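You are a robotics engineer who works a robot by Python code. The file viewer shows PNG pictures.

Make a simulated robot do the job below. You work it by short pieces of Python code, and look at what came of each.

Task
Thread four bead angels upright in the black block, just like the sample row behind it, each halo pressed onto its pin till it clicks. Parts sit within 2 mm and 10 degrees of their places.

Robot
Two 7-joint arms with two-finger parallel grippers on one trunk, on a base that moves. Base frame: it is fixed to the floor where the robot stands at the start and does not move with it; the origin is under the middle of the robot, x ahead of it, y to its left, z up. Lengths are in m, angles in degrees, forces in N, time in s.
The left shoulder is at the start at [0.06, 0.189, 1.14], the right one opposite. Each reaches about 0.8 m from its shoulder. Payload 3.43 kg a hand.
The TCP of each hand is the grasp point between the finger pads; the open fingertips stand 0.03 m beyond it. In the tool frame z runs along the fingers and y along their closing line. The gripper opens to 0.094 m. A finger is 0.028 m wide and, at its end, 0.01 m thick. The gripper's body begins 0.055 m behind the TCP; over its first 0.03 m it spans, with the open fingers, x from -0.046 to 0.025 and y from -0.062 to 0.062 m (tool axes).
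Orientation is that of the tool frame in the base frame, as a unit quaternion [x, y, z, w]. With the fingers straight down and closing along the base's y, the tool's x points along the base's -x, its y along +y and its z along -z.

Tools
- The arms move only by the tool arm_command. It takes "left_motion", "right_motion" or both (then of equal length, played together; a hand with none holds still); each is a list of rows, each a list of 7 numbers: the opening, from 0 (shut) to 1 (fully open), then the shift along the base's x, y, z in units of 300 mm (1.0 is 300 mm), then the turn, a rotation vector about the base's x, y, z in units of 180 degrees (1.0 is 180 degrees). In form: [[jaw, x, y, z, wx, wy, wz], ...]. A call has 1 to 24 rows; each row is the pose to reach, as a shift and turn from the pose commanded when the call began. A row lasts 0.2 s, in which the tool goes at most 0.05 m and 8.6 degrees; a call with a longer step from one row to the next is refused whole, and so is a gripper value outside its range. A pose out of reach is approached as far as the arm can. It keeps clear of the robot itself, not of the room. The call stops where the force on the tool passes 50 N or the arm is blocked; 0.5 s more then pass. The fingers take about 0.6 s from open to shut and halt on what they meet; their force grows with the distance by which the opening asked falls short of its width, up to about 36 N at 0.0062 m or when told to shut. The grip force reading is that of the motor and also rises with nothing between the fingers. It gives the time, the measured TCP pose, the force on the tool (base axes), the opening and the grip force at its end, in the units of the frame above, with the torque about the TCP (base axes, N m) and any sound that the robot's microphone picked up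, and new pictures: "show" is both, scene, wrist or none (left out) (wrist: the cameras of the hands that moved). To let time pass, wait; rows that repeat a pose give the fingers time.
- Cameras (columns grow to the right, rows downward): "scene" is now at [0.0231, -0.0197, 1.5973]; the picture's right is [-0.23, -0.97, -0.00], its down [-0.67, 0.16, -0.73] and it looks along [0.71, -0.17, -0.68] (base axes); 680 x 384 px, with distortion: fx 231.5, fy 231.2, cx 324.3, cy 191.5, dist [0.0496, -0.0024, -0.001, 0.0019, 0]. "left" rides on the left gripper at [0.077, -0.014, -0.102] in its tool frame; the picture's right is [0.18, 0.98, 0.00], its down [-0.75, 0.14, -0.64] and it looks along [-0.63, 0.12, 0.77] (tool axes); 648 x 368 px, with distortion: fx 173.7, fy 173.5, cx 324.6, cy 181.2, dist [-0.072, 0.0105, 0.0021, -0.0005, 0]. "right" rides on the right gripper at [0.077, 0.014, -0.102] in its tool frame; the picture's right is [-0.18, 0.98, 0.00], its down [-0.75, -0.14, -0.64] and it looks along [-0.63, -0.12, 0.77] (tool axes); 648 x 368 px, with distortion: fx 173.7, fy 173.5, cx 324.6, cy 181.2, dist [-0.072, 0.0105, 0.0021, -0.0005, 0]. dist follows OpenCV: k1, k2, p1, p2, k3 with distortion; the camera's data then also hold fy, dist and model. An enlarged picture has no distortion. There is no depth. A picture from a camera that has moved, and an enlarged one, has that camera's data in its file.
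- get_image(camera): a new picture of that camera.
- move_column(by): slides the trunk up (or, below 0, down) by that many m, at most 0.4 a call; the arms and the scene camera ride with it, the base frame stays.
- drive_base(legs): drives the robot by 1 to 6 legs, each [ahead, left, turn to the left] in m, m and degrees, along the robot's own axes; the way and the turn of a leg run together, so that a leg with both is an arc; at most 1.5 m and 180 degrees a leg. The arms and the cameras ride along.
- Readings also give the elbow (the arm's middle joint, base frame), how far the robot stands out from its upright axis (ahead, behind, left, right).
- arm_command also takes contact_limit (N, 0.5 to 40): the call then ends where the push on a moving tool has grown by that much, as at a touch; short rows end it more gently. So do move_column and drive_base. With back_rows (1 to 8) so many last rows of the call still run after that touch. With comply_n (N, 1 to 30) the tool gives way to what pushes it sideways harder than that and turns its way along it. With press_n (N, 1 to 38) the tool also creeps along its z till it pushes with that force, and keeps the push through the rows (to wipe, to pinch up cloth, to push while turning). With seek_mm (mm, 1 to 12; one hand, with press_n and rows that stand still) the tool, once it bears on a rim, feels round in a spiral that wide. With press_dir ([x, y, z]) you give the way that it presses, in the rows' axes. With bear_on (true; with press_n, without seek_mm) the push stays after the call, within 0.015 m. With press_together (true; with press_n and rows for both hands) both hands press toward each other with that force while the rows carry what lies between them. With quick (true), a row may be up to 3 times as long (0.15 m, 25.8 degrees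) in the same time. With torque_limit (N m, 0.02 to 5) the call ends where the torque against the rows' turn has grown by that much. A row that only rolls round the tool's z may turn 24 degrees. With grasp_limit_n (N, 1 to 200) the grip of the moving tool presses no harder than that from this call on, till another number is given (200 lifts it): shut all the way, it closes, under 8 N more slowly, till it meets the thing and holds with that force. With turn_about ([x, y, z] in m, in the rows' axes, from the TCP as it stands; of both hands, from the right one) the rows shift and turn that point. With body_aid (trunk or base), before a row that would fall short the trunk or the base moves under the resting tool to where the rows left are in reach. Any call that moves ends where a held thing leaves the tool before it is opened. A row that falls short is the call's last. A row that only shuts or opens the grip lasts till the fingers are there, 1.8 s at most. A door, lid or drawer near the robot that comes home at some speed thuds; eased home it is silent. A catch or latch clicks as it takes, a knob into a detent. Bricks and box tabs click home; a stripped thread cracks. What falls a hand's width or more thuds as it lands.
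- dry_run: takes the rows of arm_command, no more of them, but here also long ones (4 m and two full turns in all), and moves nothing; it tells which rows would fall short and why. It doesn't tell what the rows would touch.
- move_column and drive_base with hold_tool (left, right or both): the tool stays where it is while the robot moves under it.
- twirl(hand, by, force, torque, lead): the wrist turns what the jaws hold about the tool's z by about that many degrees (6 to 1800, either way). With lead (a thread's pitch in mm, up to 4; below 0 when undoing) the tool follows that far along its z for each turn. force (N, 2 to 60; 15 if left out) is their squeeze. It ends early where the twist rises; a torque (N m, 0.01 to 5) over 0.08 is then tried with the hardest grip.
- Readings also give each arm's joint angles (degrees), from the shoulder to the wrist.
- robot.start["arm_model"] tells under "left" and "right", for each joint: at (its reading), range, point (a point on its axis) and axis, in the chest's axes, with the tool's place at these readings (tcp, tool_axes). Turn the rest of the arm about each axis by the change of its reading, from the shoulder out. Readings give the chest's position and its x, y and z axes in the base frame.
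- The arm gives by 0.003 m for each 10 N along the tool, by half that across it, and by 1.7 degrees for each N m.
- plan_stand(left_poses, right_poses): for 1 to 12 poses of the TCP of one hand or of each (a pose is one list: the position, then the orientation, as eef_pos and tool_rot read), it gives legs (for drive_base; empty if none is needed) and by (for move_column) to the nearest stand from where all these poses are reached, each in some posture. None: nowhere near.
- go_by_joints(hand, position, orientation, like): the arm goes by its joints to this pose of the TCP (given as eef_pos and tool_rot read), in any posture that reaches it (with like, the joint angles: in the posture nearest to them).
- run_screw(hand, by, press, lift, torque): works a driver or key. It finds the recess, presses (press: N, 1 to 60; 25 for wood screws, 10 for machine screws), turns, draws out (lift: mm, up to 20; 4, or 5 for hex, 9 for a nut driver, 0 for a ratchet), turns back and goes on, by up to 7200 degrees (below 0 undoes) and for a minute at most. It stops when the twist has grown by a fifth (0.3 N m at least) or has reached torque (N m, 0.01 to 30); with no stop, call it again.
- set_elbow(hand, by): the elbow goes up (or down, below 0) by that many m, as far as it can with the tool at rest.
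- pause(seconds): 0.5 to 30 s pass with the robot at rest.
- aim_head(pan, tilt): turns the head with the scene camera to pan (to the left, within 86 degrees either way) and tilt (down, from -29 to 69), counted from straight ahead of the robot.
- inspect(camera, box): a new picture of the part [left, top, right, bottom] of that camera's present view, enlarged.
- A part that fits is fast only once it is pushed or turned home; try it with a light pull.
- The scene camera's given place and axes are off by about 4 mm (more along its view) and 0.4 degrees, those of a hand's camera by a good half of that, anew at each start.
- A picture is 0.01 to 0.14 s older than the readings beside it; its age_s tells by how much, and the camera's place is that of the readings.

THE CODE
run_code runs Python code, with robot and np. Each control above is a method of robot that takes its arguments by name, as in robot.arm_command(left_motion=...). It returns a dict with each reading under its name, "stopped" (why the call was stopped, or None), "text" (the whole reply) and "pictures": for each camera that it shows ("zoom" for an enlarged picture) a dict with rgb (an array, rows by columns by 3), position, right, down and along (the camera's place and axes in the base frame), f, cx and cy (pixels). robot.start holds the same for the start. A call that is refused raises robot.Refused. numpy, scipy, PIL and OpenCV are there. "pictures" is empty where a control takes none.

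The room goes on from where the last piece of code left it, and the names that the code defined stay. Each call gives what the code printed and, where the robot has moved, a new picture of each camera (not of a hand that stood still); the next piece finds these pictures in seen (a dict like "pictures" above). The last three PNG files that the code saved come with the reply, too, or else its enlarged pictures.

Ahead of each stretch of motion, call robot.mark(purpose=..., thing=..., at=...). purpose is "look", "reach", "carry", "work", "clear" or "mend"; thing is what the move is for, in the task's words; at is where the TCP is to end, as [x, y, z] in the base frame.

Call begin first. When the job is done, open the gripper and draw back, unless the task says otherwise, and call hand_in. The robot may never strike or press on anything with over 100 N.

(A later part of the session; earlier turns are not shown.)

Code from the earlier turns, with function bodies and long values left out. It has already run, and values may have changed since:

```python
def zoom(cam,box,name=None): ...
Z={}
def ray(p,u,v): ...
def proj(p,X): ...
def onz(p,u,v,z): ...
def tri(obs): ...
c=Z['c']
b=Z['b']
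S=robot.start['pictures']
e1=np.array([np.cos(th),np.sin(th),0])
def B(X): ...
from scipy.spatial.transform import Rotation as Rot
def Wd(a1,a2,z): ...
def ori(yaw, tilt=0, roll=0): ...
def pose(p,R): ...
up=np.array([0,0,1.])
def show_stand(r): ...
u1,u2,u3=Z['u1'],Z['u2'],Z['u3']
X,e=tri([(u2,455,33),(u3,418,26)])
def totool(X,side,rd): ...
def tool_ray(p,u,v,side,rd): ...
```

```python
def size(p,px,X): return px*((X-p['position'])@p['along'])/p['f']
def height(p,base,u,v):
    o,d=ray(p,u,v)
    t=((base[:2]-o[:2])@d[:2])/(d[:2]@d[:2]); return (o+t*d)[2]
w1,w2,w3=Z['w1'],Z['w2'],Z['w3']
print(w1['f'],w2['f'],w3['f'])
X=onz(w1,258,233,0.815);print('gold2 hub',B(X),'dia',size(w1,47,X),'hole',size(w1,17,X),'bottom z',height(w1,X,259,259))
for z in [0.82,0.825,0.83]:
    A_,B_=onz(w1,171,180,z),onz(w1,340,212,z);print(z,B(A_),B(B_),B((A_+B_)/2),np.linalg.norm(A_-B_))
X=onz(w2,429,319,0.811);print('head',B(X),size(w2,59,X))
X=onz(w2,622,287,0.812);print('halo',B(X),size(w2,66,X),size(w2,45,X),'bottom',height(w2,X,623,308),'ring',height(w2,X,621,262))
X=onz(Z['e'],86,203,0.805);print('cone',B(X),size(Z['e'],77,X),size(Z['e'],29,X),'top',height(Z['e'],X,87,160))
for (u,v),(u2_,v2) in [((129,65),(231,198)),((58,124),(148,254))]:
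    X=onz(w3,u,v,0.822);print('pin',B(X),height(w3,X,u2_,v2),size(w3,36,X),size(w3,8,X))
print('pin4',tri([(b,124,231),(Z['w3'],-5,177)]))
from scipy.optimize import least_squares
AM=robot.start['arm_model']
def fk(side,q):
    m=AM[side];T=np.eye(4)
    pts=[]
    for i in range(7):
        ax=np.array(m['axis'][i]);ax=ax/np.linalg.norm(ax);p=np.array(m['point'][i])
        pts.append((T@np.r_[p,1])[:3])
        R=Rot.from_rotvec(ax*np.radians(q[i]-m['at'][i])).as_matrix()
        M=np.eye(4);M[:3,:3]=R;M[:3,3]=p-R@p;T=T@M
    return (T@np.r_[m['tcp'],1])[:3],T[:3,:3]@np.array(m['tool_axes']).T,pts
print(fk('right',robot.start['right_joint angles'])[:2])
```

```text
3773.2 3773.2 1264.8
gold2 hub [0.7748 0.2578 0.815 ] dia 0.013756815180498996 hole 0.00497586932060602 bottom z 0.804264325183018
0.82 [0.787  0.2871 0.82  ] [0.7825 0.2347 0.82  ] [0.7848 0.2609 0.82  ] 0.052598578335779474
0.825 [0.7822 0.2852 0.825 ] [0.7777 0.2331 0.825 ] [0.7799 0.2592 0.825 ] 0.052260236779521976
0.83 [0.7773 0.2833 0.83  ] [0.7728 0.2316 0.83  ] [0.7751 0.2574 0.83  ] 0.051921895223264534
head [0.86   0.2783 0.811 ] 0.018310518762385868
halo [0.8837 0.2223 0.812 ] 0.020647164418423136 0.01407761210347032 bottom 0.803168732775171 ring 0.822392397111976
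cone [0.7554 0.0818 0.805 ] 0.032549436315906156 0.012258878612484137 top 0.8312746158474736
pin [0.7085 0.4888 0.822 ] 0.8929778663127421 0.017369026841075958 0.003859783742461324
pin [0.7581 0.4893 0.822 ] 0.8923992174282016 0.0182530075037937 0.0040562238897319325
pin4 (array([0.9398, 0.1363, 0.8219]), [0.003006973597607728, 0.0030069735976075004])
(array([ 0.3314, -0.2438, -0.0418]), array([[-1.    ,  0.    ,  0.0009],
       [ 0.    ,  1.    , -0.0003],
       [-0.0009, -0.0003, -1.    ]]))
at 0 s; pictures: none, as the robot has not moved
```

```python
def ik(side,p_ch,R_ch,q0):
    lo=np.array([r[0] for r in AM[side]['range']])+1;hi=np.array([r[1] for r in AM[side]['range']])-1
    def f(q):
        p,R,_=fk(side,q)
        return np.r_[(p-p_ch)*1000,Rot.from_matrix(R@R_ch.T).as_rotvec()*300,(q-q0)*0.002]
    s=least_squares(f,np.clip(q0,lo+.1,hi-.1),bounds=(lo,hi))
    return s.x,np.linalg.norm(s.fun[:6])
def test(stand,zc,P,yaw,tilt,q0=None):
    C=Wd(stand[0],stand[1],zc);Rc=Rot.from_euler('z',67,degrees=True)
    p=Rc.inv().apply(Wd(*P)-C);R=(Rc.inv()*ori(-23+yaw,tilt)).as_matrix()
    j1=-np.degrees(np.arctan2(p[1]+0.189,p[0]-0.059))
    return ik('right',p,R,np.array([j1,40,20,70,0,35,0.]))
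T={'pin1':((0.66,0.489,0.90),45),'pin4':((0.81,0.489,0.90),35),'h1lo':((1.009,0.34,0.86),-4),'h1hi':((1.009,0.34,0.96),-4),'h4hi':((0.993,0.137,0.96),-4),
'green':((1.018,-0.014,0.83),-22),'greenhi':((1.018,-0.014,0.96),-22),'dark2':((1.027,0.045,0.83),-15),'white':((0.677,0.09,0.83),-25),'gold1':((0.913,0.29,0.84),-75),'gold1b':((0.913,0.29,0.84),105),'silver2':((0.826,0.158,0.84),-75),'halo1':((0.863,0.498,0.83),35)}
for st,zc,tl in [((0.255,0.14),1.14,20),((0.255,0.14),1.2,20),((0.255,0.14),1.14,25),((0.235,0.14),1.14,25)]:
    print(st,zc,tl)
    for k,(P,y) in T.items():
        q,e=test(st,zc,P,y,tl);print('  ',k,np.round(q),round(e,1))
```

```text
(0.255, 0.14) 1.14 20
   pin1 [ 35.  22.  32. 115.  21. -10. -11.] 0.0
   pin4 [51. 29. 37. 85. -9.  9. 12.] 0.0
   h1lo [ 74.  59.  21.  54. -15.  28.  33.] 0.0
   h1hi [ 74.  48.  18.  60. -12.  36.  29.] 0.0
   h4hi [97. 40. 22. 70.  2. 28. -4.] 0.0
   green [110.  72.  12.  45.  -1.  30.   3.] 0.0
   greenhi [110.  56.  12.  53.  -1.  40.   3.] 0.0
   dark2 [105.  69.  15.  48.  -0.  28.   0.] 0.0
   white [115.  17.  60. 115.   0. -32.  -0.] 0.0
   gold1 [ 71.  50.  36.  56. -29.  44. 117.] 0.0
   gold1b [  87.   53.   31.   56.   27.   48. -122.] 0.0
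   silver2 [ 86.  17.  75.  59. -40.  32. 114.] 0.0
   halo1 [54. 49. 31. 71. -1. 10.  2.] 0.0
(0.255, 0.14) 1.2 20
   pin1 [ 35.  27.  45. 103.  14. -15.  -4.] 0.0
   pin4 [ 51.  33.  49.  72. -14.   6.  17.] 0.0
   h1lo [ 74.  68.  21.  48. -16.  25.  34.] 0.0
   h1hi [ 74.  54.  20.  57. -14.  31.  31.] 0.0
   h4hi [97. 47. 24. 68.  2. 22. -5.] 0.0
   green [110.  85.   8.  38.  -1.  29.   3.] 0.0
   greenhi [110.  62.  13.  51.  -1.  34.   3.] 0.0
   dark2 [105.  81.  11.  42.  -0.  26.   0.] 0.0
   white [115.  29.  65. 102.   0. -37.  -0.] 0.0
   gold1 [ 71.  59.  36.  48. -31.  42. 119.] 0.0
   gold1b [  87.   63.   32.   48.   28.   45. -124.] 0.0
   silver2 [ 86.  27.  82.  44. -42.  30. 117.] 0.0
   halo1 [54. 59. 31. 65. -2.  6.  3.] 0.0
(0.255, 0.14) 1.14 25
   pin1 [ 34.  17.  41. 113.  17. -16.  -6.] 0.0
   pin4 [ 51.  19.  56.  75. -17.   6.  20.] 0.0
   h1lo [ 73.  53.  31.  52. -24.  22.  42.] 0.0
   h1hi [ 73.  43.  23.  62. -18.  29.  35.] 0.0
   h4hi [97. 37. 25. 74.  3. 20. -6.] 0.0
   green [110.  68.  17.  50.  -2.  21.   4.] 0.0
   greenhi [110.  51.  16.  57.  -2.  31.   3.] 0.0
   dark2 [105.  65.  19.  53.  -1.  18.   1.] 0.0
   white [115.  16.  64. 115.   0. -40.  -0.] 0.0
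   gold1 [ 69.  50.  37.  53. -35.  48. 122.] 0.0
   gold1b [  89.   54.   32.   53.   31.   52. -126.] 0.0
   silver2 [ 83.  16.  80.  54. -46.  35. 122.] 0.0
   halo1 [54. 44. 38. 70. -6.  3.  7.] 0.0
(0.235, 0.14) 1.14 25
   pin1 [ 37.  18.  41. 110.  13. -14.  -6.] 0.0
   pin4 [ 53.  26.  44.  79. -11.   5.  13.] 0.0
   h1lo [ 74.  60.  23.  50. -21.  25.  38.] 0.0
   h1hi [ 74.  49.  19.  58. -16.  32.  32.] 0.0
   h4hi [97. 41. 22. 69.  3. 23. -5.] 0.0
   green [109.  74.  12.  43.  -3.  26.   5.] 0.0
   greenhi [109.  57.  12.  51.  -2.  35.   4.] 0.0
   dark2 [104.  71.  14.  46.  -1.  23.   2.] 0.0
   white [112.  18.  62. 113.   2. -37.   1.] 0.0
   gold1 [ 69.  56.  32.  50. -33.  50. 119.] 0.0
   gold1b [  89.   62.   22.   53.   30.   54. -125.] 0.0
   silver2 [ 84.  21.  74.  54. -45.  36. 120.] 0.0
   halo1 [56. 49. 33. 69.  5.  5. -5.] 0.0
at 0 s; pictures: none, as the robot has not moved
```

```python
def arc_leg(cur,tgt):
    x,y,h=cur;dh=np.radians(tgt[2]-h)
    d=Rot.from_euler('z',-h,degrees=True).apply([tgt[0]-x,tgt[1]-y,0])[:2]
    if abs(dh)>1e-4:
        V=np.array([[np.sin(dh),-(1-np.cos(dh))],[1-np.cos(dh),np.sin(dh)]])/dh
        d=np.linalg.solve(V,d)
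    return [float(d[0]),float(d[1]),float(np.degrees(dh))]
t=Wd(0.16,0.14,0)
leg=arc_leg(robot.start['robot x, y, heading'],[t[0],t[1],67.0]);print(leg)
robot.mark(purpose='reach',thing='pins and beads on the mat',at=[float(x) for x in Wd(0.405,0.473,1.097)])
rd=robot.drive_base(legs=[leg])
print(rd['text'])
print(B(np.r_[rd['robot x, y, heading'][:2],0]))
```

```text
[0.21851984101634642, -0.06312424249696026, 66.9]
clock: 3.2
left_eef_pos: [0.2809, 0.472, 1.0932]
left_tool_rot: [-0.552, 0.834, 0.0, -0.001]
left_contact_force: [-1.1, -0.7, 0.3]
left_moment: [-0.03, 0.0, 0.01]
left_finger_gap: 0.0939
left_finger_force: 0.1
left_joint angles: [-16.3, 9.4, 13.0, 103.9, 0.0, 53.8, 16.3]
left_elbow: [0.1275, 0.2858, 1.4286]
right_eef_pos: [0.5607, 0.2774, 1.0959]
right_tool_rot: [-0.553, 0.833, -0.001, -0.002]
right_contact_force: [0.1, 1.0, -0.3]
right_moment: [0.0, -0.03, 0.0]
right_finger_gap: 0.0939
right_finger_force: 0.1
right_joint angles: [11.6, -2.3, 9.9, 122.7, 0.0, 49.7, -11.5]
right_elbow: [0.4297, 0.0873, 1.45]
trunk travel left (down, up): [-0.712, 0.278]
robot x, y, heading: [0.2088, 0.0647, 67.1]
stands out: [0.453, 0.259, 0.27, 0.306]
chest position: [0.2059, 0.0683, 1.1391]
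chest axes: [[0.3894, 0.9211, -0.0018], [-0.9211, 0.3894, -0.0001], [0.0006, 0.0017, 1.0]]
head pan, tilt: [-13.1, 43.0]
[0.1669 0.1411 0.    ]
at 3 s; pictures: scene, right, left
```

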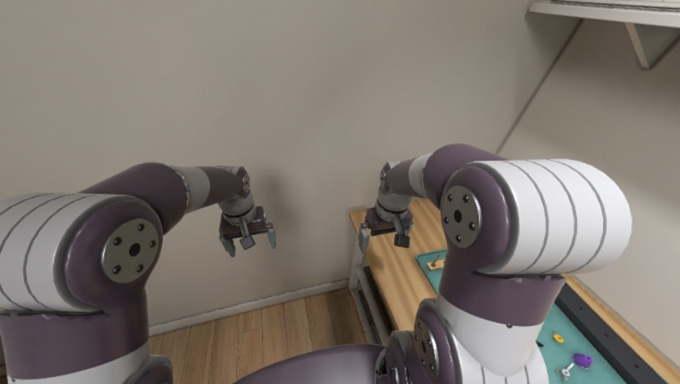

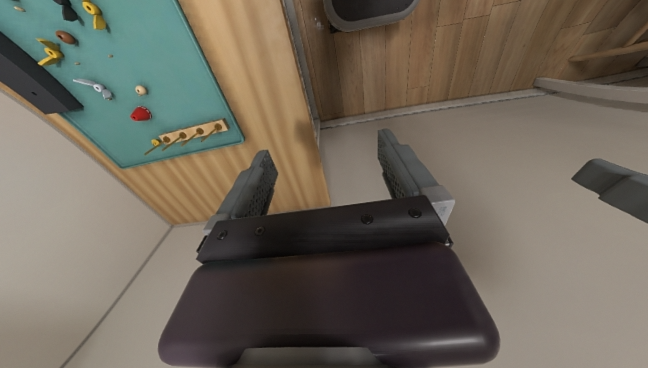

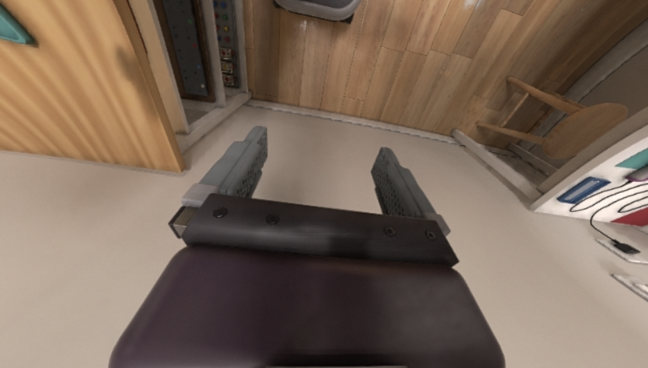

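```python
S1=seen; rd1=rd
Z['v1']=zoom('right',[260,0,380,140])
Z['v2']=zoom('right',[130,100,240,165])
Z['v3']=zoom('right',[20,0,160,125])
print(B(Z['v1']['position']))
```

```text
[0.3948 0.3971 1.1987]
at 3 s; pictures: 041_zoom.png, 042_zoom.png, 043_zoom.png
```

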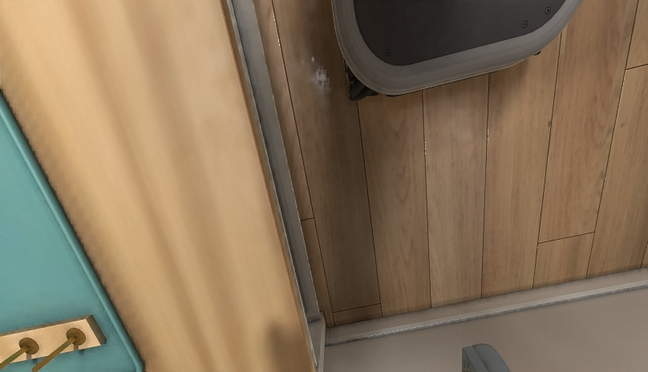

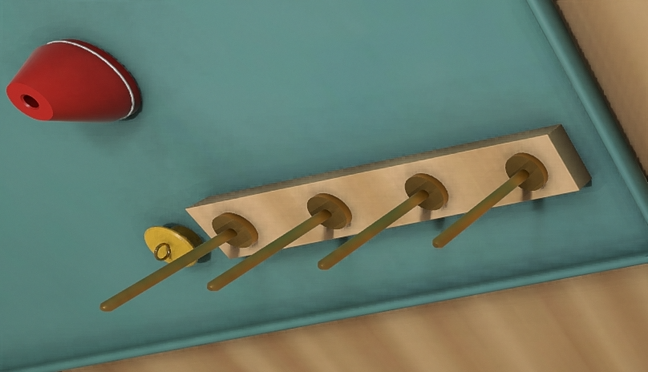

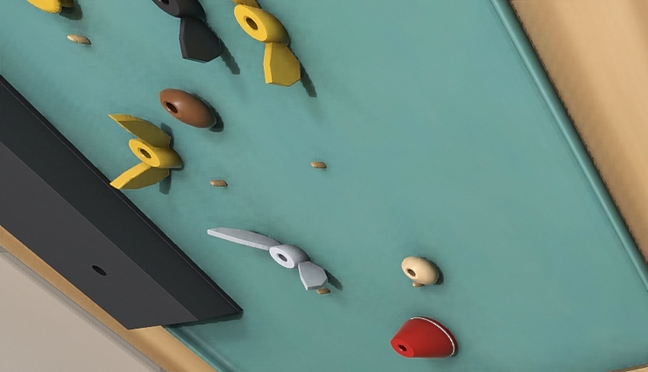

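```python
v1,v2,v3=Z['v1'],Z['v2'],Z['v3']
for z in [0.1,0.37]:
    print(z,[B(onz(v1,u,v,z)) for u,v in [(253,0),(277,110),(299,215),(320,310)]])
print('edge',[B(onz(v1,u,v,0.797)) for u,v in [(222,0),(268,190),(312,371)]])
print('base',B(onz(v1,331,0,0.2)),B(onz(v1,340,50,0.2)),B(onz(v1,351,99,0.03)),B(onz(v1,346,70,0.03)))
r_=Z['r']
for n,o in {'p1tip':[(v2,437,245),(r_,414,211),(w3,324,134)],'p2tip':[(v2,322,265),(r_,357,250),(w3,231,198)],'p3tip':[(v2,212,287),(r_,305,286),(w3,148,254)],
 'p2base':[(v2,424,193),(w3,130,68)],'p3base':[(v2,326,212),(w3,59,127)],'p4base':[(v2,231,232),(b,124,229)],
 'redtop':[(v2,31,101),(b,243,202)],'hole1':[(v3,99,270),(c,81,51)],'gold1':[(v3,144,153),(w2,432,200)],'silver1':[(v3,284,257),(w2,214,223)],'gold2':[(v3,250,23),(w1,258,233)],
 'blockcorner':[(v3,242,316),(c,14,108)],'blocktop':[(v3,128,329),(c,44,16)]}.items():
    X,e=tri(o);print(n,B(X),np.round(e,4))
```

```text
0.1 [array([0.5104, 0.1958, 0.1   ]), array([0.5085, 0.3464, 0.1   ]), array([0.5081, 0.5312, 0.1   ]), array([0.5049, 0.7503, 0.1   ])]
0.37 [array([0.482 , 0.2453, 0.37  ]), array([0.4806, 0.3588, 0.37  ]), array([0.4803, 0.4982, 0.37  ]), array([0.4778, 0.6635, 0.37  ])]
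edge [array([0.457 , 0.3198, 0.797 ]), array([0.4569, 0.4246, 0.797 ]), array([0.4566, 0.5872, 0.797 ])]
base [0.3753 0.2373 0.2   ] [0.3709 0.2961 0.2   ] [0.3567 0.3548 0.03  ] [0.3598 0.3094 0.03  ]
p1tip [0.6679 0.503  0.8858] [0.0019 0.0013 0.0006]
p2tip [0.7175 0.5022 0.8863] [0.002  0.0017 0.0003]
p3tip [0.7683 0.5028 0.886 ] [0.0021 0.0013 0.0008]
p2base [0.7191 0.5026 0.8157] [0.0016 0.0016]
p3base [0.7693 0.5024 0.8163] [0.0017 0.0017]
p4base [0.838  0.5069 0.8024] [0.0004 0.0004]
redtop [0.8548 0.4349 0.82  ] [0.0002 0.0002]
hole1 [1.0186 0.3444 0.8245] [0.0017 0.0017]
gold1 [0.9223 0.2944 0.8064] [0.0012 0.0012]
silver1 [0.9014 0.3615 0.8034] [0.0003 0.0003]
gold2 [0.7827 0.2606 0.8071] [0.0002 0.0002]
blockcorner [0.9993 0.3884 0.7893] [0.0039 0.0039]
blocktop [1.0543 0.3803 0.8233] [0.0024 0.0024]
at 3 s; pictures: none, as the robot has not moved
```

```python
X,e=tri([(S['scene'],120,5),(S1['scene'],529,13)]);print('wall shelf',B(X),e)
robot.mark(purpose='reach',thing='pins and beads on the mat',at=[float(x) for x in Wd(0.508,0.474,1.096)])
rd=robot.drive_base(legs=[[0.0,-0.10,0.0]])
print(rd['stopped'],B(np.r_[rd['robot x, y, heading'][:2],0]),rd['robot x, y, heading'])
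robot.mark(purpose='look',thing='black block and sample row',at=[float(x) for x in rd['right_eef_pos']])
rd=robot.aim_head(pan=-86,tilt=52)
print(rd['text'])
```

```text
wall shelf [1.029  0.9469 1.4791] [0.0019931901501720854, 0.001993190150172162]
None [0.2599 0.1411 0.    ] [0.2944, 0.0283, 66.9]
clock: 6.8
left_eef_pos: [0.375, 0.4321, 1.0926]
left_tool_rot: [-0.551, 0.835, 0.0, -0.001]
left_contact_force: [-0.3, 0.4, -0.1]
left_moment: [-0.01, 0.0, -0.01]
left_finger_gap: 0.0939
left_finger_force: 0.1
left_joint angles: [-16.3, 9.5, 13.0, 103.7, 0.0, 53.8, 16.3]
left_elbow: [0.2223, 0.2488, 1.4286]
right_eef_pos: [0.6533, 0.2381, 1.0961]
right_tool_rot: [-0.552, 0.834, -0.001, -0.001]
right_contact_force: [0.4, 0.5, -0.2]
right_moment: [0.01, 0.03, -0.02]
right_finger_gap: 0.0939
right_finger_force: 0.1
right_joint angles: [11.6, -2.1, 9.9, 122.6, 0.0, 49.7, -11.6]
right_elbow: [0.524, 0.0474, 1.4506]
trunk travel left (down, up): [-0.712, 0.278]
robot x, y, heading: [0.2943, 0.0283, 66.9]
stands out: [0.453, 0.26, 0.27, 0.307]
chest position: [0.2973, 0.0266, 1.1391]
chest axes: [[0.3917, 0.9201, -0.0009], [-0.9201, 0.3917, 0.0004], [0.0007, 0.0007, 1.0]]
head pan, tilt: [-85.9, 52.1]
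at 7 s; pictures: scene, right, left
```

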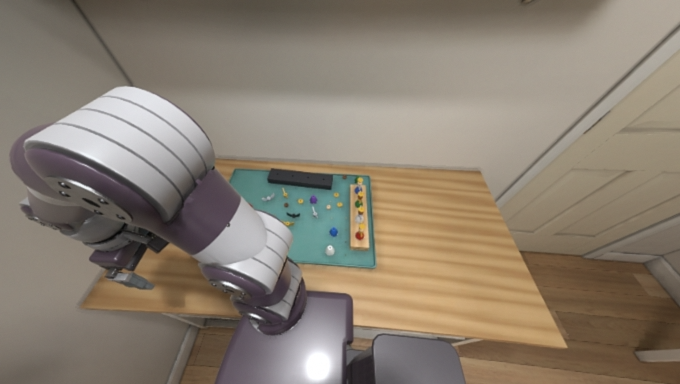

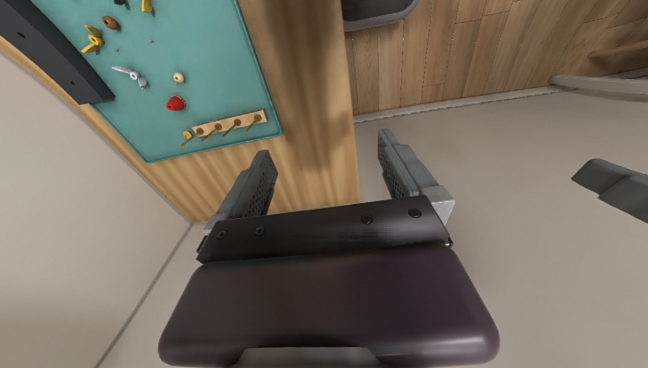

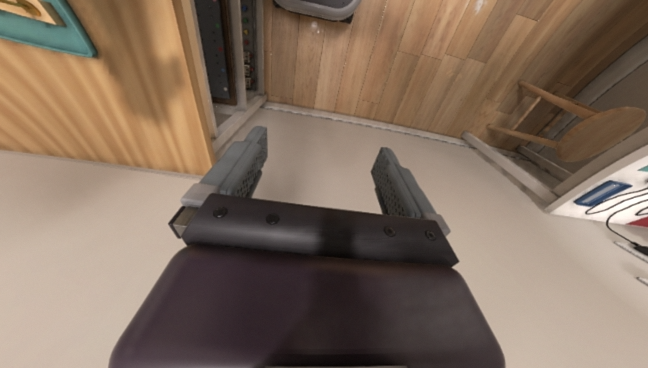

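```python
S2=seen; rd2=rd
Z['s1']=zoom('scene',[258,162,345,211])
Z['s2']=zoom('scene',[318,170,392,212])
Z['s3']=zoom('scene',[305,205,395,260])
```

```text
at 7 s; pictures: 047_zoom.png, 048_zoom.png, 049_zoom.png
```

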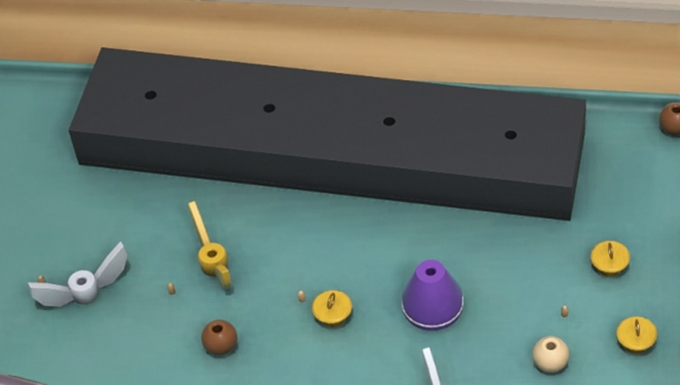

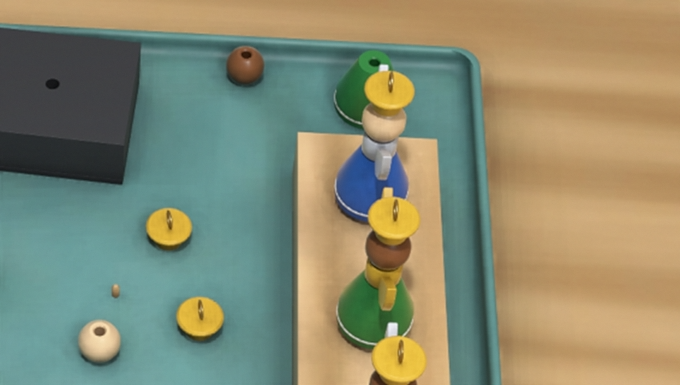

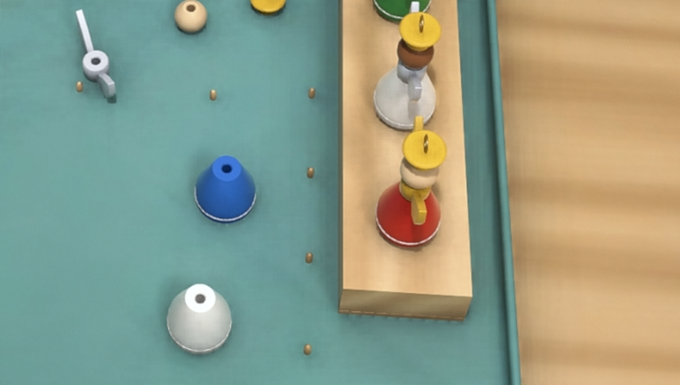

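```python
Z['x1']=zoom('right',[172,98,272,155])
Z['x2']=zoom('right',[60,10,200,120])
Z['s4']=zoom('scene',[258,185,330,230])
```

```text
at 7 s; pictures: 050_zoom.png, 051_zoom.png, 052_zoom.png
```

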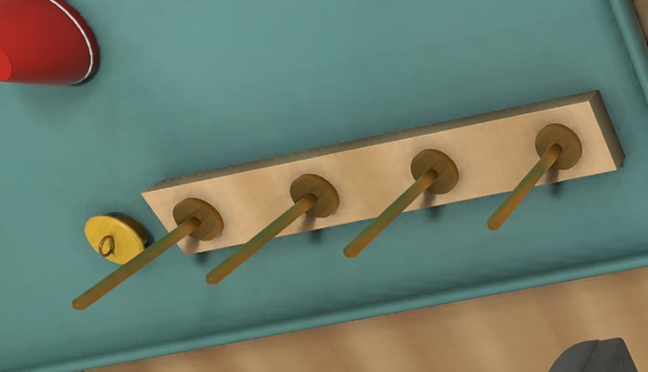

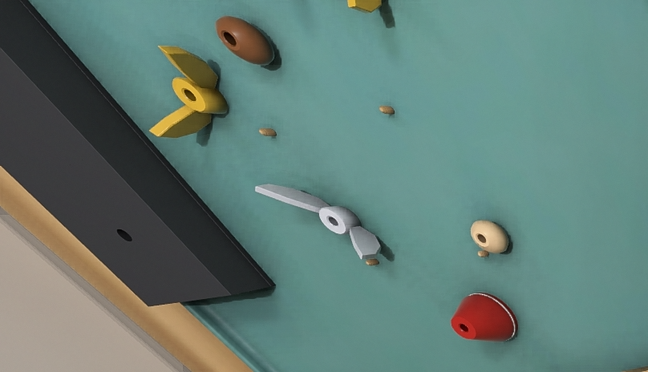

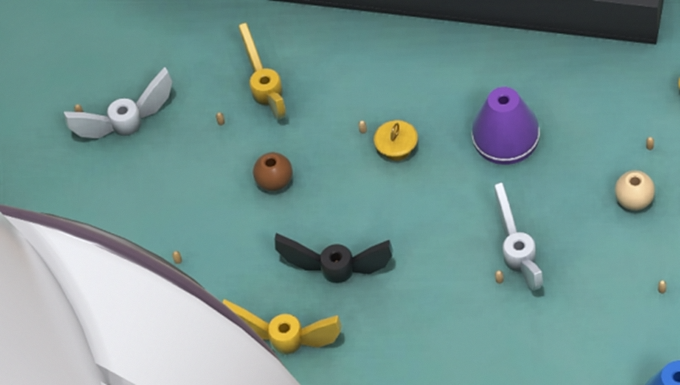

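```python
import time
from scipy.sparse import lil_matrix
OBS=[]   # (picture, cam, pose id, point name, u, v, sigma px)
def add(p,cam,pid,d,s=1.5):
    for n,(u,v) in d.items(): OBS.append((p,cam,pid,n,float(u),float(v),s))
s1,s2,s3,s4,x1,x2=[Z[k] for k in ['s1','s2','s3','s4','x1','x2']]
add(c,'scene','s0',{'h1':(81.5,51),'h2':(182,67),'h3':(285,83),'h4':(390.5,99),'purple':(307,191),'light2':(406,259),'dark2':(541,95),'silver2':(307,297),'halo2':(218,220),'halo3':(468,202),'halo4':(484,258),'bFL':(10,72),'bFR':(440,138),'bBR':(460,78),'bBL':(44,16)})
add(b,'scene','s0',{'red':(243,202),'light1':(296,279),'halo1':(150,191),'p4b':(124,229)})
add(w1,'scene','s0',{'gold2':(258,233),'black':(347,151),'g2L':(171,180),'g2R':(340,212),'s2F':(604,65),'s2N':(646,177)},2)
add(w2,'scene','s0',{'silver1':(214,223),'gold1':(432,200),'dark1':(428,298),'s1L':(130,209),'s1R':(286,164),'g1F':(409,117),'g1N':(449,215)},2)
add(Z['e'],'scene','s0',{'blue':(87,160),'white':(36,289),'Sred':(321,101),'pg1':(168,373),'pg2':(183,279),'pg3':(197,191),'pg4':(210,109)},2)
add(Z['d'],'scene','s0',{'Sblue':(357,51),'Sgreen':(346,150),'Swhite':(334,257)},2)
add(s1,'scene','s2',{'h1':(150.5,95),'h2':(269,108),'h3':(389,121.5),'h4':(510.5,134.5),'purple':(430,271),'light2':(551,346),'halo2':(332,306),'halo3':(610,256),'halo4':(637,333),'bFL':(71,129),'bFR':(575,187),'bBR':(586,100),'bBL':(102,48),'silver1':(81,281),'gold1':(211,253),'dark1':(217,328)})
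add(s2,'scene','s2',{'dark2':(246,55),'green':(374,63),'Sblue':(390,90),'Sgreen':(394,217),'Swhite':(399,358)})
add(s3,'scene','s2',{'blue':(226,168),'white':(200,298),'Sred':(424,149),'silver2':(95,61),'pg1':(307,349),'pg2':(309,257),'pg3':(310,172),'pg4':(311,92)})
add(s4,'scene','s2',{'gold2':(284,328),'black':(336,258),'g2R':(338,318),'s2F':(499,185),'s2N':(536,275),'s1L':(66,113),'s1R':(166,69),'g1F':(243,25),'g1N':(280,102)})
add(w3,'right','r0',{'p1t':(324,133),'p2t':(231,197),'p3t':(148,253),'p2b':(130,68),'p3b':(59,127)})
add(Z['r2'],'right','r0',{'white':(423,242),'pg1':(311,167),'pg2':(282,238)})
add(v2,'right','r1',{'p1t':(438,243),'p2t':(323,264),'p3t':(213,286),'p4t':(106,306),'p1b':(524,173),'p2b':(424,193),'p3b':(326,212),'p4b':(231,232),'red':(31,101),'halo1':(169,246)})
add(v3,'right','r1',{'h1':(99,270),'gold1':(144,153),'silver1':(284,257),'gold2':(250,23),'bBL':(128,329),'light1':(412,273),'dark1':(171,107),'s1R':(208,232),'g1F':(111,185),'g1N':(110,115)})
add(x1,'right','r2',{'p1t':(493,225),'p2t':(350,252),'p3t':(212,278),'p4t':(79,303),'p1b':(557,148),'p2b':(433,173),'p3b':(313,197),'p4b':(196,221),'halo1':(113,240)})
add(x2,'right','r2',{'h1':(124,235),'gold1':(189,94),'silver1':(333,221),'bBL':(149,306),'light1':(482,238),'dark1':(229,38),'red':(463,327),'s1R':(256,188),'g1F':(151,131),'g1N':(160,47)})
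def axes(p): return np.array([p['right'],p['down'],p['along']]).T
def orth(M):
    U,_,Vt=np.linalg.svd(M);return U@Vt
def corrected(p,m,n=None):
    A=orth(axes(p));pos=p['position']+A@m[:3];A=A@Rot.from_rotvec(m[3:]).as_matrix()
    if n is not None:
        pos=pos+n[:3];A=Rot.from_rotvec(n[3:]).as_matrix()@A
    q=dict(p);q.update(position=pos,right=A[:,0],down=A[:,1],along=A[:,2]);return q
MOUNT={'scene':np.zeros(6),'right':np.zeros(6)};NOISE={};PT={}
TOOLOBS=[]  # (picture, readings, function of shape params -> tool point, u, v)
def bundle(extra=None,verbose=True,sig_pose=(0.0006,0.0015)):
    names=sorted({o[3] for o in OBS});pids=sorted({o[2] for o in OBS})
    for n in names:
        if n not in PT:
            ob=[(o[0],o[4],o[5]) for o in OBS if o[3]==n]
            PT[n]=tri(ob)[0] if len({o[2] for o in OBS if o[3]==n})>1 else onz(*ob[0],0.82)
    x0=np.r_[MOUNT['scene'],MOUNT['right'],np.concatenate([NOISE.get(k,np.zeros(6)) for k in pids]),np.concatenate([PT[n] for n in names])]
    groups={}
    for o in OBS: groups.setdefault(id(o[0]),[]).append(o)
    ni={n:i for i,n in enumerate(names)};pi={k:i for i,k in enumerate(pids)}
    def unpack(x):
        return {'scene':x[:6],'right':x[6:12]},x[12:12+6*len(pids)].reshape(-1,6),x[12+6*len(pids):].reshape(-1,3)
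    def f(x,det=False):
        M,N,P=unpack(x);r=[];lab=[]
        for g in groups.values():
            q=corrected(g[0][0],M[g[0][1]],N[pi[g[0][2]]])
            uv=np.atleast_2d(proj(q,P[[ni[o[3]] for o in g]]))
            d=(uv-np.array([[o[4],o[5]] for o in g]))/np.array([[o[6]] for o in g]);r.append(d.ravel())
            lab+=[(o[2],o[3],dd) for o,dd in zip(g,d)]
        if det: return lab
        r.append(M['scene']/np.array([.004,.004,.006,.007,.007,.007]));r.append(M['right']/np.array([.002,.002,.003,.004,.004,.004]))
        r.append((N/np.array([sig_pose[0]]*3+[sig_pose[1]]*3)).ravel())
        r.append(((P-np.array([PT[n] for n in names]))/0.1).ravel())
        if extra: r.append(np.array(extra(M,{n:P[i] for n,i in ni.items()},{k:N[i] for k,i in pi.items()})))
        return np.concatenate(r)
    s=least_squares(f,x0,x_scale=0.001,loss='soft_l1',f_scale=2.0,max_nfev=30)
    M,N,P=unpack(s.x);MOUNT.update(M)
    for k,i in pi.items(): NOISE[k]=N[i]
    lab=f(s.x,True)
    for n,i in ni.items(): PT[n]=P[i]
    if verbose:
        print('rms',np.sqrt(np.mean([l[2]**2 for l in lab])),[(l[0],l[1],np.round(l[2],1)) for l in lab if np.abs(l[2]).max()>2])
        print({k:np.round(v*1000,1) for k,v in MOUNT.items()})
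def same(P,ns,s=0.0002): 
    z=np.array([P[n][2] for n in ns if n in P]);return list((z-z.mean())/s) if len(z) else []
def cons0(M,P,N):
    r=same(P,['h1','h2','h3','h4','bFL','bFR','bBL','bBR'])+same(P,['p1t','p2t','p3t','p4t'])+same(P,['p1b','p2b','p3b','p4b'])
    r+=same(P,['red','blue','white','green'])+same(P,['gold1','gold2','silver1','silver2'])+same(P,['light1','light2','dark1','dark2'])+same(P,['halo1','halo2','halo3','halo4'])
    r+=same(P,['s1L','s1R','g1F','g1N','g2L','g2R','s2F','s2N'],0.0005)+same(P,['Sred','Sblue','Sgreen','Swhite'])+same(P,['pg1','pg2','pg3','pg4'])
    for i in '1234': r+=list((P['p'+i+'t']-P['p'+i+'b'])[:2]/0.0003)
    return r
t0=time.time();bundle(cons0);print(time.time()-t0)
for n in sorted(PT): print(n,B(PT[n]))
print({k:np.round(v*1000,1) for k,v in NOISE.items()})
```

```text
rms 0.3090784403494275 []
{'scene': array([-1.7,  2.2, -5.2,  0.3, -1.9, -0.8]), 'right': array([ 0.6, -0.2, -1.1, -0.5,  0.7,  3.4])}
5.931302070617676
Sblue [ 0.9281 -0.0073  0.9097]
Sgreen [ 0.8603 -0.0075  0.9097]
Sred [ 0.7239 -0.008   0.9097]
Swhite [ 0.7923 -0.0078  0.9097]
bBL [1.0359 0.3785 0.8327]
bBR [1.0162 0.1    0.8327]
bFL [0.9739 0.3823 0.8327]
bFR [0.9536 0.1032 0.8327]
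black [0.8075 0.2435 0.8167]
blue [0.7488 0.0847 0.834 ]
dark1 [0.857  0.2819 0.819 ]
dark2 [1.0247 0.0487 0.819 ]
g1F [0.929  0.3067 0.8305]
g1N [0.884  0.281  0.8305]
g2L [0.7729 0.2868 0.8304]
g2R [0.7685 0.2349 0.8304]
gold1 [0.9076 0.2945 0.8149]
gold2 [0.7708 0.2614 0.8149]
green [ 1.0105 -0.011   0.834 ]
h1 [1.0024 0.3433 0.8327]
h2 [0.9974 0.2758 0.8327]
h3 [0.9923 0.208  0.8327]
h4 [0.9877 0.14   0.8327]
halo1 [0.8594 0.5025 0.8123]
halo2 [0.88   0.2263 0.8123]
halo3 [0.923  0.0818 0.8123]
halo4 [0.8743 0.0658 0.8123]
light1 [0.7932 0.3866 0.819 ]
light2 [0.8584 0.1096 0.819 ]
p1b [0.6648 0.4995 0.8204]
p1t [0.6647 0.4995 0.8892]
p2b [0.7147 0.4992 0.8204]
p2t [0.7147 0.4993 0.8892]
p3b [0.7646 0.4991 0.8204]
p3t [0.7645 0.4992 0.8892]
p4b [0.8146 0.4992 0.8205]
p4t [0.8146 0.4991 0.8892]
pg1 [0.665  0.0389 0.806 ]
pg2 [0.7151 0.039  0.806 ]
pg3 [0.7652 0.0392 0.806 ]
pg4 [0.8154 0.0395 0.806 ]
purple [0.8908 0.1745 0.8337]
red [0.8349 0.431  0.834 ]
s1L [0.8696 0.3807 0.8304]
s1R [0.8991 0.3391 0.8302]
s2F [0.8436 0.1718 0.8304]
s2N [0.7972 0.1502 0.8305]
silver1 [0.8843 0.3602 0.8149]
silver2 [0.8214 0.1611 0.8149]
white [0.6756 0.0941 0.834 ]
{'r0': array([ 0.1,  0.1, -0.1, -0.2,  0.2,  0.6]), 'r1': array([-0.2, -0.3, -0.1,  0.3,  1.4, -1.5]), 'r2': array([ 0.2,  0.2,  0.2,  0.2, -0.9,  0.5]), 's0': array([-0.2,  0. , -0. ,  0.3,  0. , -0.3]), 's2': array([ 0.1,  0. , -0. , -0.2, -0. ,  0.4])}
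at 7 s; pictures: none, as the robot has not moved
```

```python
Z['g4']=zoom('right',[350,118,440,200]); Z['g5']=zoom('right',[225,138,300,200])
TILT=20.0
def HO(yawB,tilt=None): return ori(-23+yawB,TILT if tilt is None else tilt)
CMD={'p':np.array(rd['right_eef_pos']),'R':Rot.from_quat(rd['right_tool_rot']),'jaw':1.0}
CMD['R']=ori(66.95,0)
GAP=0.094
def smooth_poly(pts,rad):
    pts=[np.array(p,float) for p in pts];out=[pts[0]]
    for i in range(1,len(pts)-1):
        a_,b_,c_=pts[i-1],pts[i],pts[i+1];r=rad[i-1] if hasattr(rad,'__len__') else rad
        l1,l2=np.linalg.norm(b_-a_),np.linalg.norm(c_-b_)
        r1=min(r,l1*(1.0 if i==1 else .5));r2=min(r,l2*(1.0 if i==len(pts)-2 else .5))
        s_,e_=b_+(a_-b_)/l1*r1,b_+(c_-b_)/l2*r2
        for t in np.linspace(0,1,15): out.append((1-t)**2*s_+2*t*(1-t)*b_+t*t*e_)
    out.append(pts[-1]);return np.array(out)
def plan(pts,R1=None,jaw=None,rad=0.04,vmax=0.04,v0=0.008,v1=0.006,acc=0.008,rot_span=(0,1),jaw_span=(0,0.6),G=np.zeros(3),wmax=7.5,hold=0):
    """pts: way of the tool point G; returns absolute rows (jaw,p,R). speeds in m per row"""
    Ra=CMD['R'];R1=Ra if R1 is None else R1;j0=CMD['jaw'];j1=j0 if jaw is None else jaw
    P=smooth_poly([CMD['p']+Ra.apply(G)]+list(pts),rad)
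    s=np.r_[0,np.cumsum(np.linalg.norm(np.diff(P,axis=0),axis=1))];L=s[-1]
    rv=(R1*Ra.inv()).as_rotvec();ang=np.degrees(np.linalg.norm(rv))
    ss=np.linspace(0,L,600)
    def prog(x,sp):
        t=np.clip((x/max(L,1e-9)-sp[0])/(sp[1]-sp[0]),0,1);return 0.5*t+0.5*t*t*(3-2*t)
    v=np.minimum(vmax,np.minimum(np.sqrt(v0**2+2*acc*ss),np.sqrt(v1**2+2*acc*(L-ss))))
    dw=np.gradient(prog(ss,rot_span),ss)*ang
    v=np.minimum(v,wmax/np.maximum(dw,1e-6))
    for i in range(1,len(v)): v[i]=min(v[i],np.sqrt(v[i-1]**2+2*acc*(ss[i]-ss[i-1])))
    for i in range(len(v)-2,-1,-1): v[i]=min(v[i],np.sqrt(v[i+1]**2+2*acc*(ss[i+1]-ss[i])))
    T=np.r_[0,np.cumsum(np.diff(ss)/(0.5*(v[1:]+v[:-1])))];n=max(1,int(np.ceil(T[-1])))
    rows=[]
    for k in range(1,n+1):
        x=np.interp(T[-1]*k/n,T,ss);g=np.array([np.interp(x,s,P[:,i]) for i in range(3)])
        R=Rot.from_rotvec(rv*prog(x,rot_span))*Ra
        t=np.clip((x/max(L,1e-9)-jaw_span[0])/(jaw_span[1]-jaw_span[0]),0,1)
        rows.append((j0+(j1-j0)*t,g-R.apply(G),R))
    return rows+[rows[-1]]*hold
def rel(rows): return [[float(np.clip(j,0,1))]+[float(x) for x in (p-CMD['p'])/0.3]+[float(x) for x in (R*CMD['R'].inv()).as_rotvec()/np.pi] for j,p,R in rows]
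LOG=[]
def report(r):
    p=np.array(r['right_eef_pos']);R=Rot.from_quat(r['right_tool_rot'])
    print('t',r['clock'],'stop',r['stopped'],'tcp',B(p),'err mm',np.round(B(p-CMD['p'])*1000,1),'deg',np.round(np.degrees(B((R*CMD['R'].inv()).as_rotvec())),2),'F',np.round(B(np.array(r['right_contact_force'])),1),'gap',r['right_finger_gap'],'grip',r['right_finger_force'],'q',r['right_joint angles'],'chest z',r['chest position'][2])
    extra=[l for l in r['text'].split('\n') if not l.startswith(('clock','left_','right_','trunk travel','robot x','stands out','chest','head pan'))]
    if extra: print('   ',extra)
def run(rows,**kw):
    global rd
    while rows:
        part,rows=rows[:24],rows[24:]
        rd=robot.arm_command(right_motion=rel(part),**kw)
        if rd['stopped']:
            CMD.update(p=np.array(rd['right_eef_pos']),R=part[-1][2],jaw=part[-1][0]);report(rd);return rd
        CMD.update(jaw=part[-1][0],p=part[-1][1].copy(),R=part[-1][2])
        LOG.append((CMD['p'].copy(),CMD['R'],np.array(rd['right_eef_pos']),Rot.from_quat(rd['right_tool_rot'])))
        report(rd)
    return rd
def dry(rows):
    print(len(rows),'rows;',robot.dry_run(right_motion=rel(rows[:24]))['text'][:600])
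def mark(purpose,thing,rows): robot.mark(purpose=purpose,thing=thing,at=[float(x) for x in rows[-1][1]])
Gpin=np.array([-0.003,0,0.003])
tip=PT['p1t']+0.0015*up
rows=plan([tip+0.10*up-0.02*e1,tip+0.04*up],HO(48),jaw=0.022/GAP,G=Gpin,rad=0.08,rot_span=(0,0.9))
dry(rows)
```

```text
11 rows; every row is in reach
at 7 s; pictures: scene, 053_zoom.png, 054_zoom.png
```

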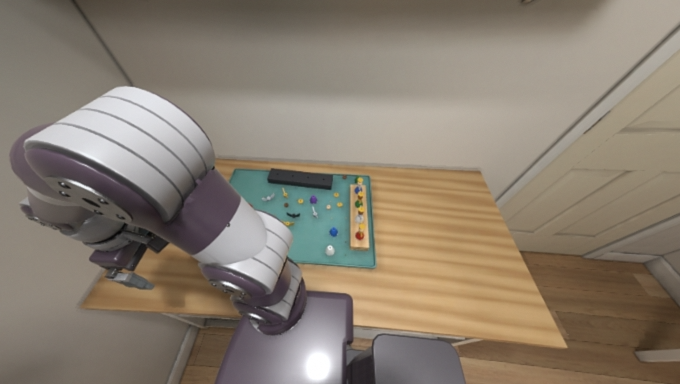

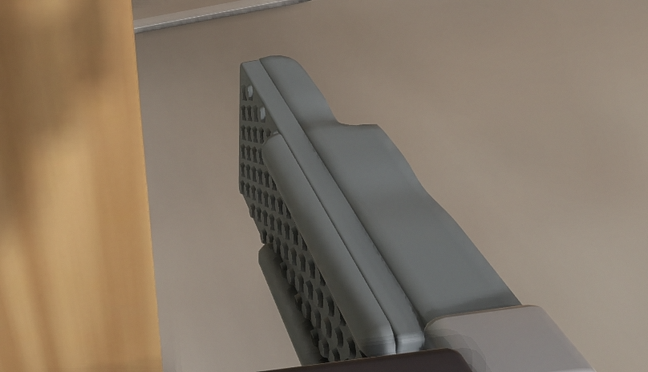

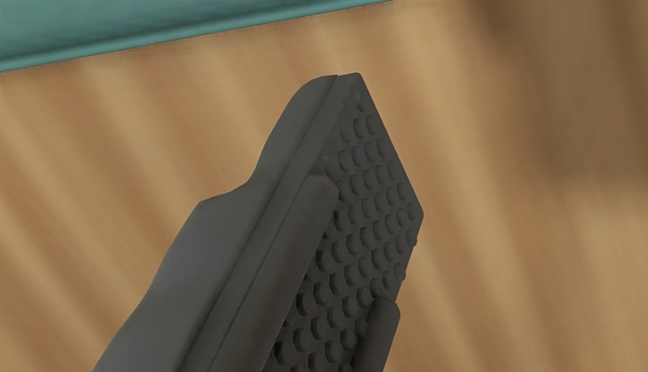

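```python
FING=[(Z['g4'],rd,+1,(240,63),(239,192)),(Z['g5'],rd,-1,(359,72),(423,215))]
mark('reach','first pin',rows); run(rows)
def zoom_at(X,half=None,cam='right'):
    p=robot.get_image(camera=cam)['pictures'][cam]
    uv=np.atleast_2d(proj(corrected(p,MOUNT[cam]),np.atleast_2d(X)))
    W,Hh=p['rgb'].shape[1],p['rgb'].shape[0]
    m=6 if half is None else half
    box=[max(0,uv[:,0].min()-m),max(0,uv[:,1].min()-m),min(W,uv[:,0].max()+m),min(Hh,uv[:,1].max()+m)]
    return zoom(cam,[int(round(x)) for x in box])
Z['a1']=zoom_at([PT['p1t']+0.02*up,PT['p1b']-0.005*up],12)
Z['a2']=zoom_at([PT['p1b'],PT['p4b'],PT['p4t'],PT['red'],PT['light1']],8)
```

```text
t 10.1 stop None tcp [0.6622 0.4955 0.9343] err mm [ 0.1 -1.1  1.8] deg [0.03 0.24 0.  ] F [ 0.1 -0.4 -0.9] gap 0.0221 grip 0.1 q [33.9, 1.4, 53.0, 102.3, -35.8, 4.3, 43.3] chest z 1.139
    ["right joints allow a turn about the tool's z of: [150.0, -340.0]"]
at 10 s; pictures: scene, right, 059_zoom.png, 061_zoom.png
```

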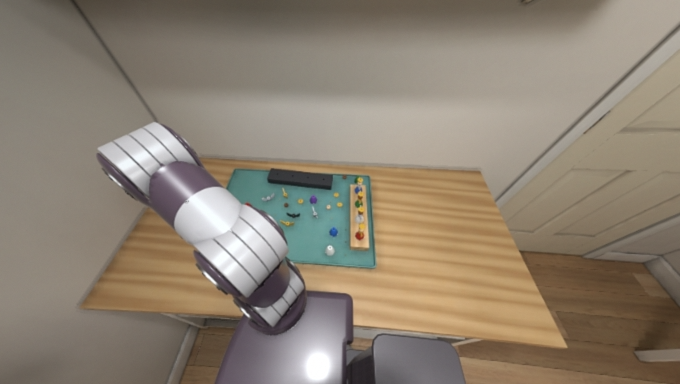

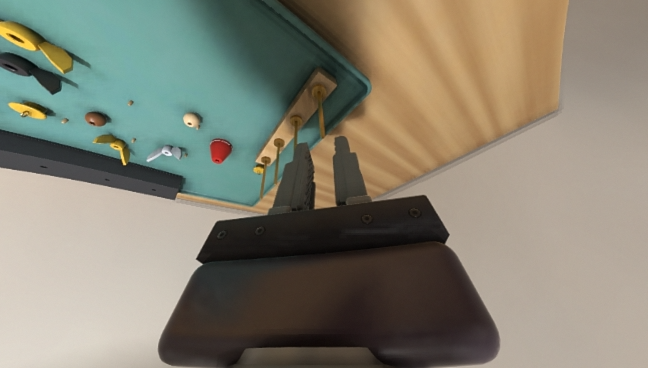

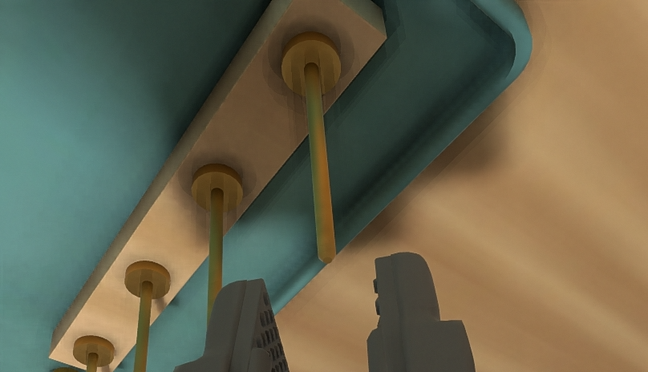

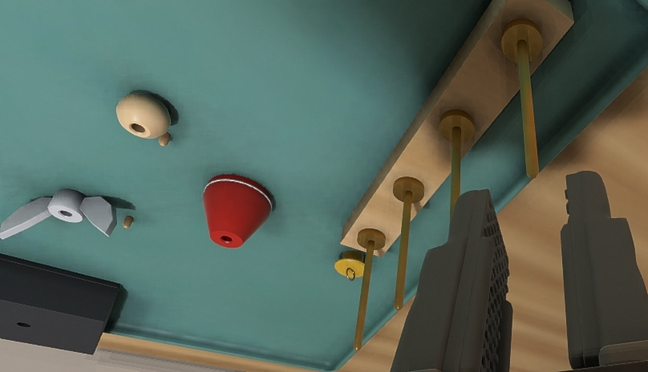

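```python
a1,a2=Z['a1'],Z['a2'];RD={'r0':robot.start,'r1':rd1,'r2':rd2,'a':rd}
add(a1,'right','a',{'p1t':(326.5,255),'p1b':(311.5,68),'p2b':(217,191),'p3b':(147,283),'p4b':(93,354)})
add(a2,'right','a',{'p1t':(532,172),'p3t':(399,306),'p4t':(358.5,347),'red':(227,239),'light1':(137,128),'silver1':(65,212),'h1':(23,324),'halo1':(349,267),'bBL':(94,353)})
def toolcam(p,r,m=None):
    q=corrected(p,MOUNT['right'] if m is None else m);R=Rot.from_quat(r['right_tool_rot']).inv()
    q.update(position=R.apply(q['position']-np.array(r['right_eef_pos'])),right=R.apply(q['right']),down=R.apply(q['down']),along=R.apply(q['along']));return q
for p,r in [(Z['g4'],rd2),(a1,rd),(v1,rd1),(w3,robot.start)]:
    q=toolcam(p,r,np.zeros(6));print(q['position'],q['right'],q['along'])
FO=[(Z['g4'],rd2,'fA',1,240,63),(Z['g4'],rd2,'fB',1,239,192),(Z['g5'],rd2,'fA',-1,359,72),(Z['g5'],rd2,'fB',-1,423,215),(a1,rd,'fA',-1,263,278),(a1,rd,'fA',1,375,259)]
from scipy.optimize import least_squares as lsq
def fing_res(m,fA,fB):
    r=[]
    for p,rr,n,sg,u,v in FO:
        f_=fA if n=='fA' else fB
        r+=list((proj(toolcam(p,rr,m),np.array([f_[0],sg*(rr['right_finger_gap']/2+f_[1]),f_[2]]))-[u,v])/1.5)
    return r+[(fA[0]+fB[0])/0.0007,(fA[2]-fB[2])/0.0005,(fA[1]-fB[1])/0.0005,(fA[2]-0.03)/0.002]
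# pseudo points ride in the map under a dummy observation with huge sigma
PT['fA']=np.array([0.013,0.001,0.03]);PT['fB']=np.array([-0.013,0.001,0.03])
add(c,'scene','s0',{'fA':(0,0),'fB':(0,0)},1e9)
def cons1(M,P,N): return cons0(M,P,N)+fing_res(M['right'],P['fA'],P['fB'])
bundle(cons1);print(PT['fA'],PT['fB'],np.round(fing_res(MOUNT['right'],PT['fA'],PT['fB']),1))
def truepose(pid):
    r=RD[pid];n=NOISE[pid];p=np.array(r['right_eef_pos']);R=Rot.from_quat(r['right_tool_rot'])
    ob=[o for o in OBS if o[2]==pid][0][0];cpos=corrected(ob,MOUNT['right'])['position']
    dR=Rot.from_rotvec(n[3:]);return cpos+n[:3]+dR.apply(p-cpos),dR*R
p,R=truepose('a');print(np.round(NOISE['a']*1000,1),B(p-CMD['p'])*1000)
print('pin tip in tool',R.inv().apply(PT['p1t']-p),'offset from G in B',B(PT['p1t']+0.0015*up-(p+R.apply(Gpin))))
for n in ['p1t','p1b','p4t','h1','h4','red']: print(n,B(PT[n]))
print('pin dia',size(a1,16,PT['p1t']),size(a1,13.5,PT['p1b']),'disc',size(a1,59,PT['p1b']))
```

```text
[ 0.0786  0.0123 -0.1023] [-0.1856  0.9826 -0.0027] [-0.6318 -0.1173  0.7662]
[ 0.0765  0.0132 -0.1002] [-0.1826  0.9832 -0.0002] [-0.6305 -0.117   0.7673]
[ 0.0777  0.0132 -0.1024] [-0.1851  0.9827  0.0024] [-0.6323 -0.121   0.7652]
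[ 0.0755  0.0128 -0.1014] [-0.181   0.9835  0.0002] [-0.6312 -0.1163  0.7668]
rms 0.3338246475572265 []
{'scene': array([-2.4,  1.8, -6.6,  1.4, -3.2, -2.3]), 'right': array([ 2.5, -0. , -2.5, -3.3,  1.4, -0.7])}
[0.0137 0.0007 0.0299] [-0.0137  0.0008  0.0297] [ 0.9  1.1  0.6 -2.7  0.9  0.9  1.   1.1 -4.  -0.9 -2.6 -1.2  0.   0.3
 -0.1 -0. ]
[-0.5  0.2  0.   0.1 -0.2  0. ] [-0.4273 -1.0825  1.8088]
pin tip in tool [0.0099 0.002  0.0428] offset from G in B [-0.0006  0.0024 -0.0403]
p1t [0.6636 0.5009 0.8908]
p1b [0.6637 0.5009 0.822 ]
p4t [0.8139 0.5013 0.8907]
h1 [1.0024 0.3458 0.8344]
h4 [0.988  0.1423 0.8344]
red [0.8344 0.4331 0.8358]
pin dia 0.0034515652515285907 0.003579099448655385 disc 0.015641990183012423
at 10 s; pictures: none, as the robot has not moved
```

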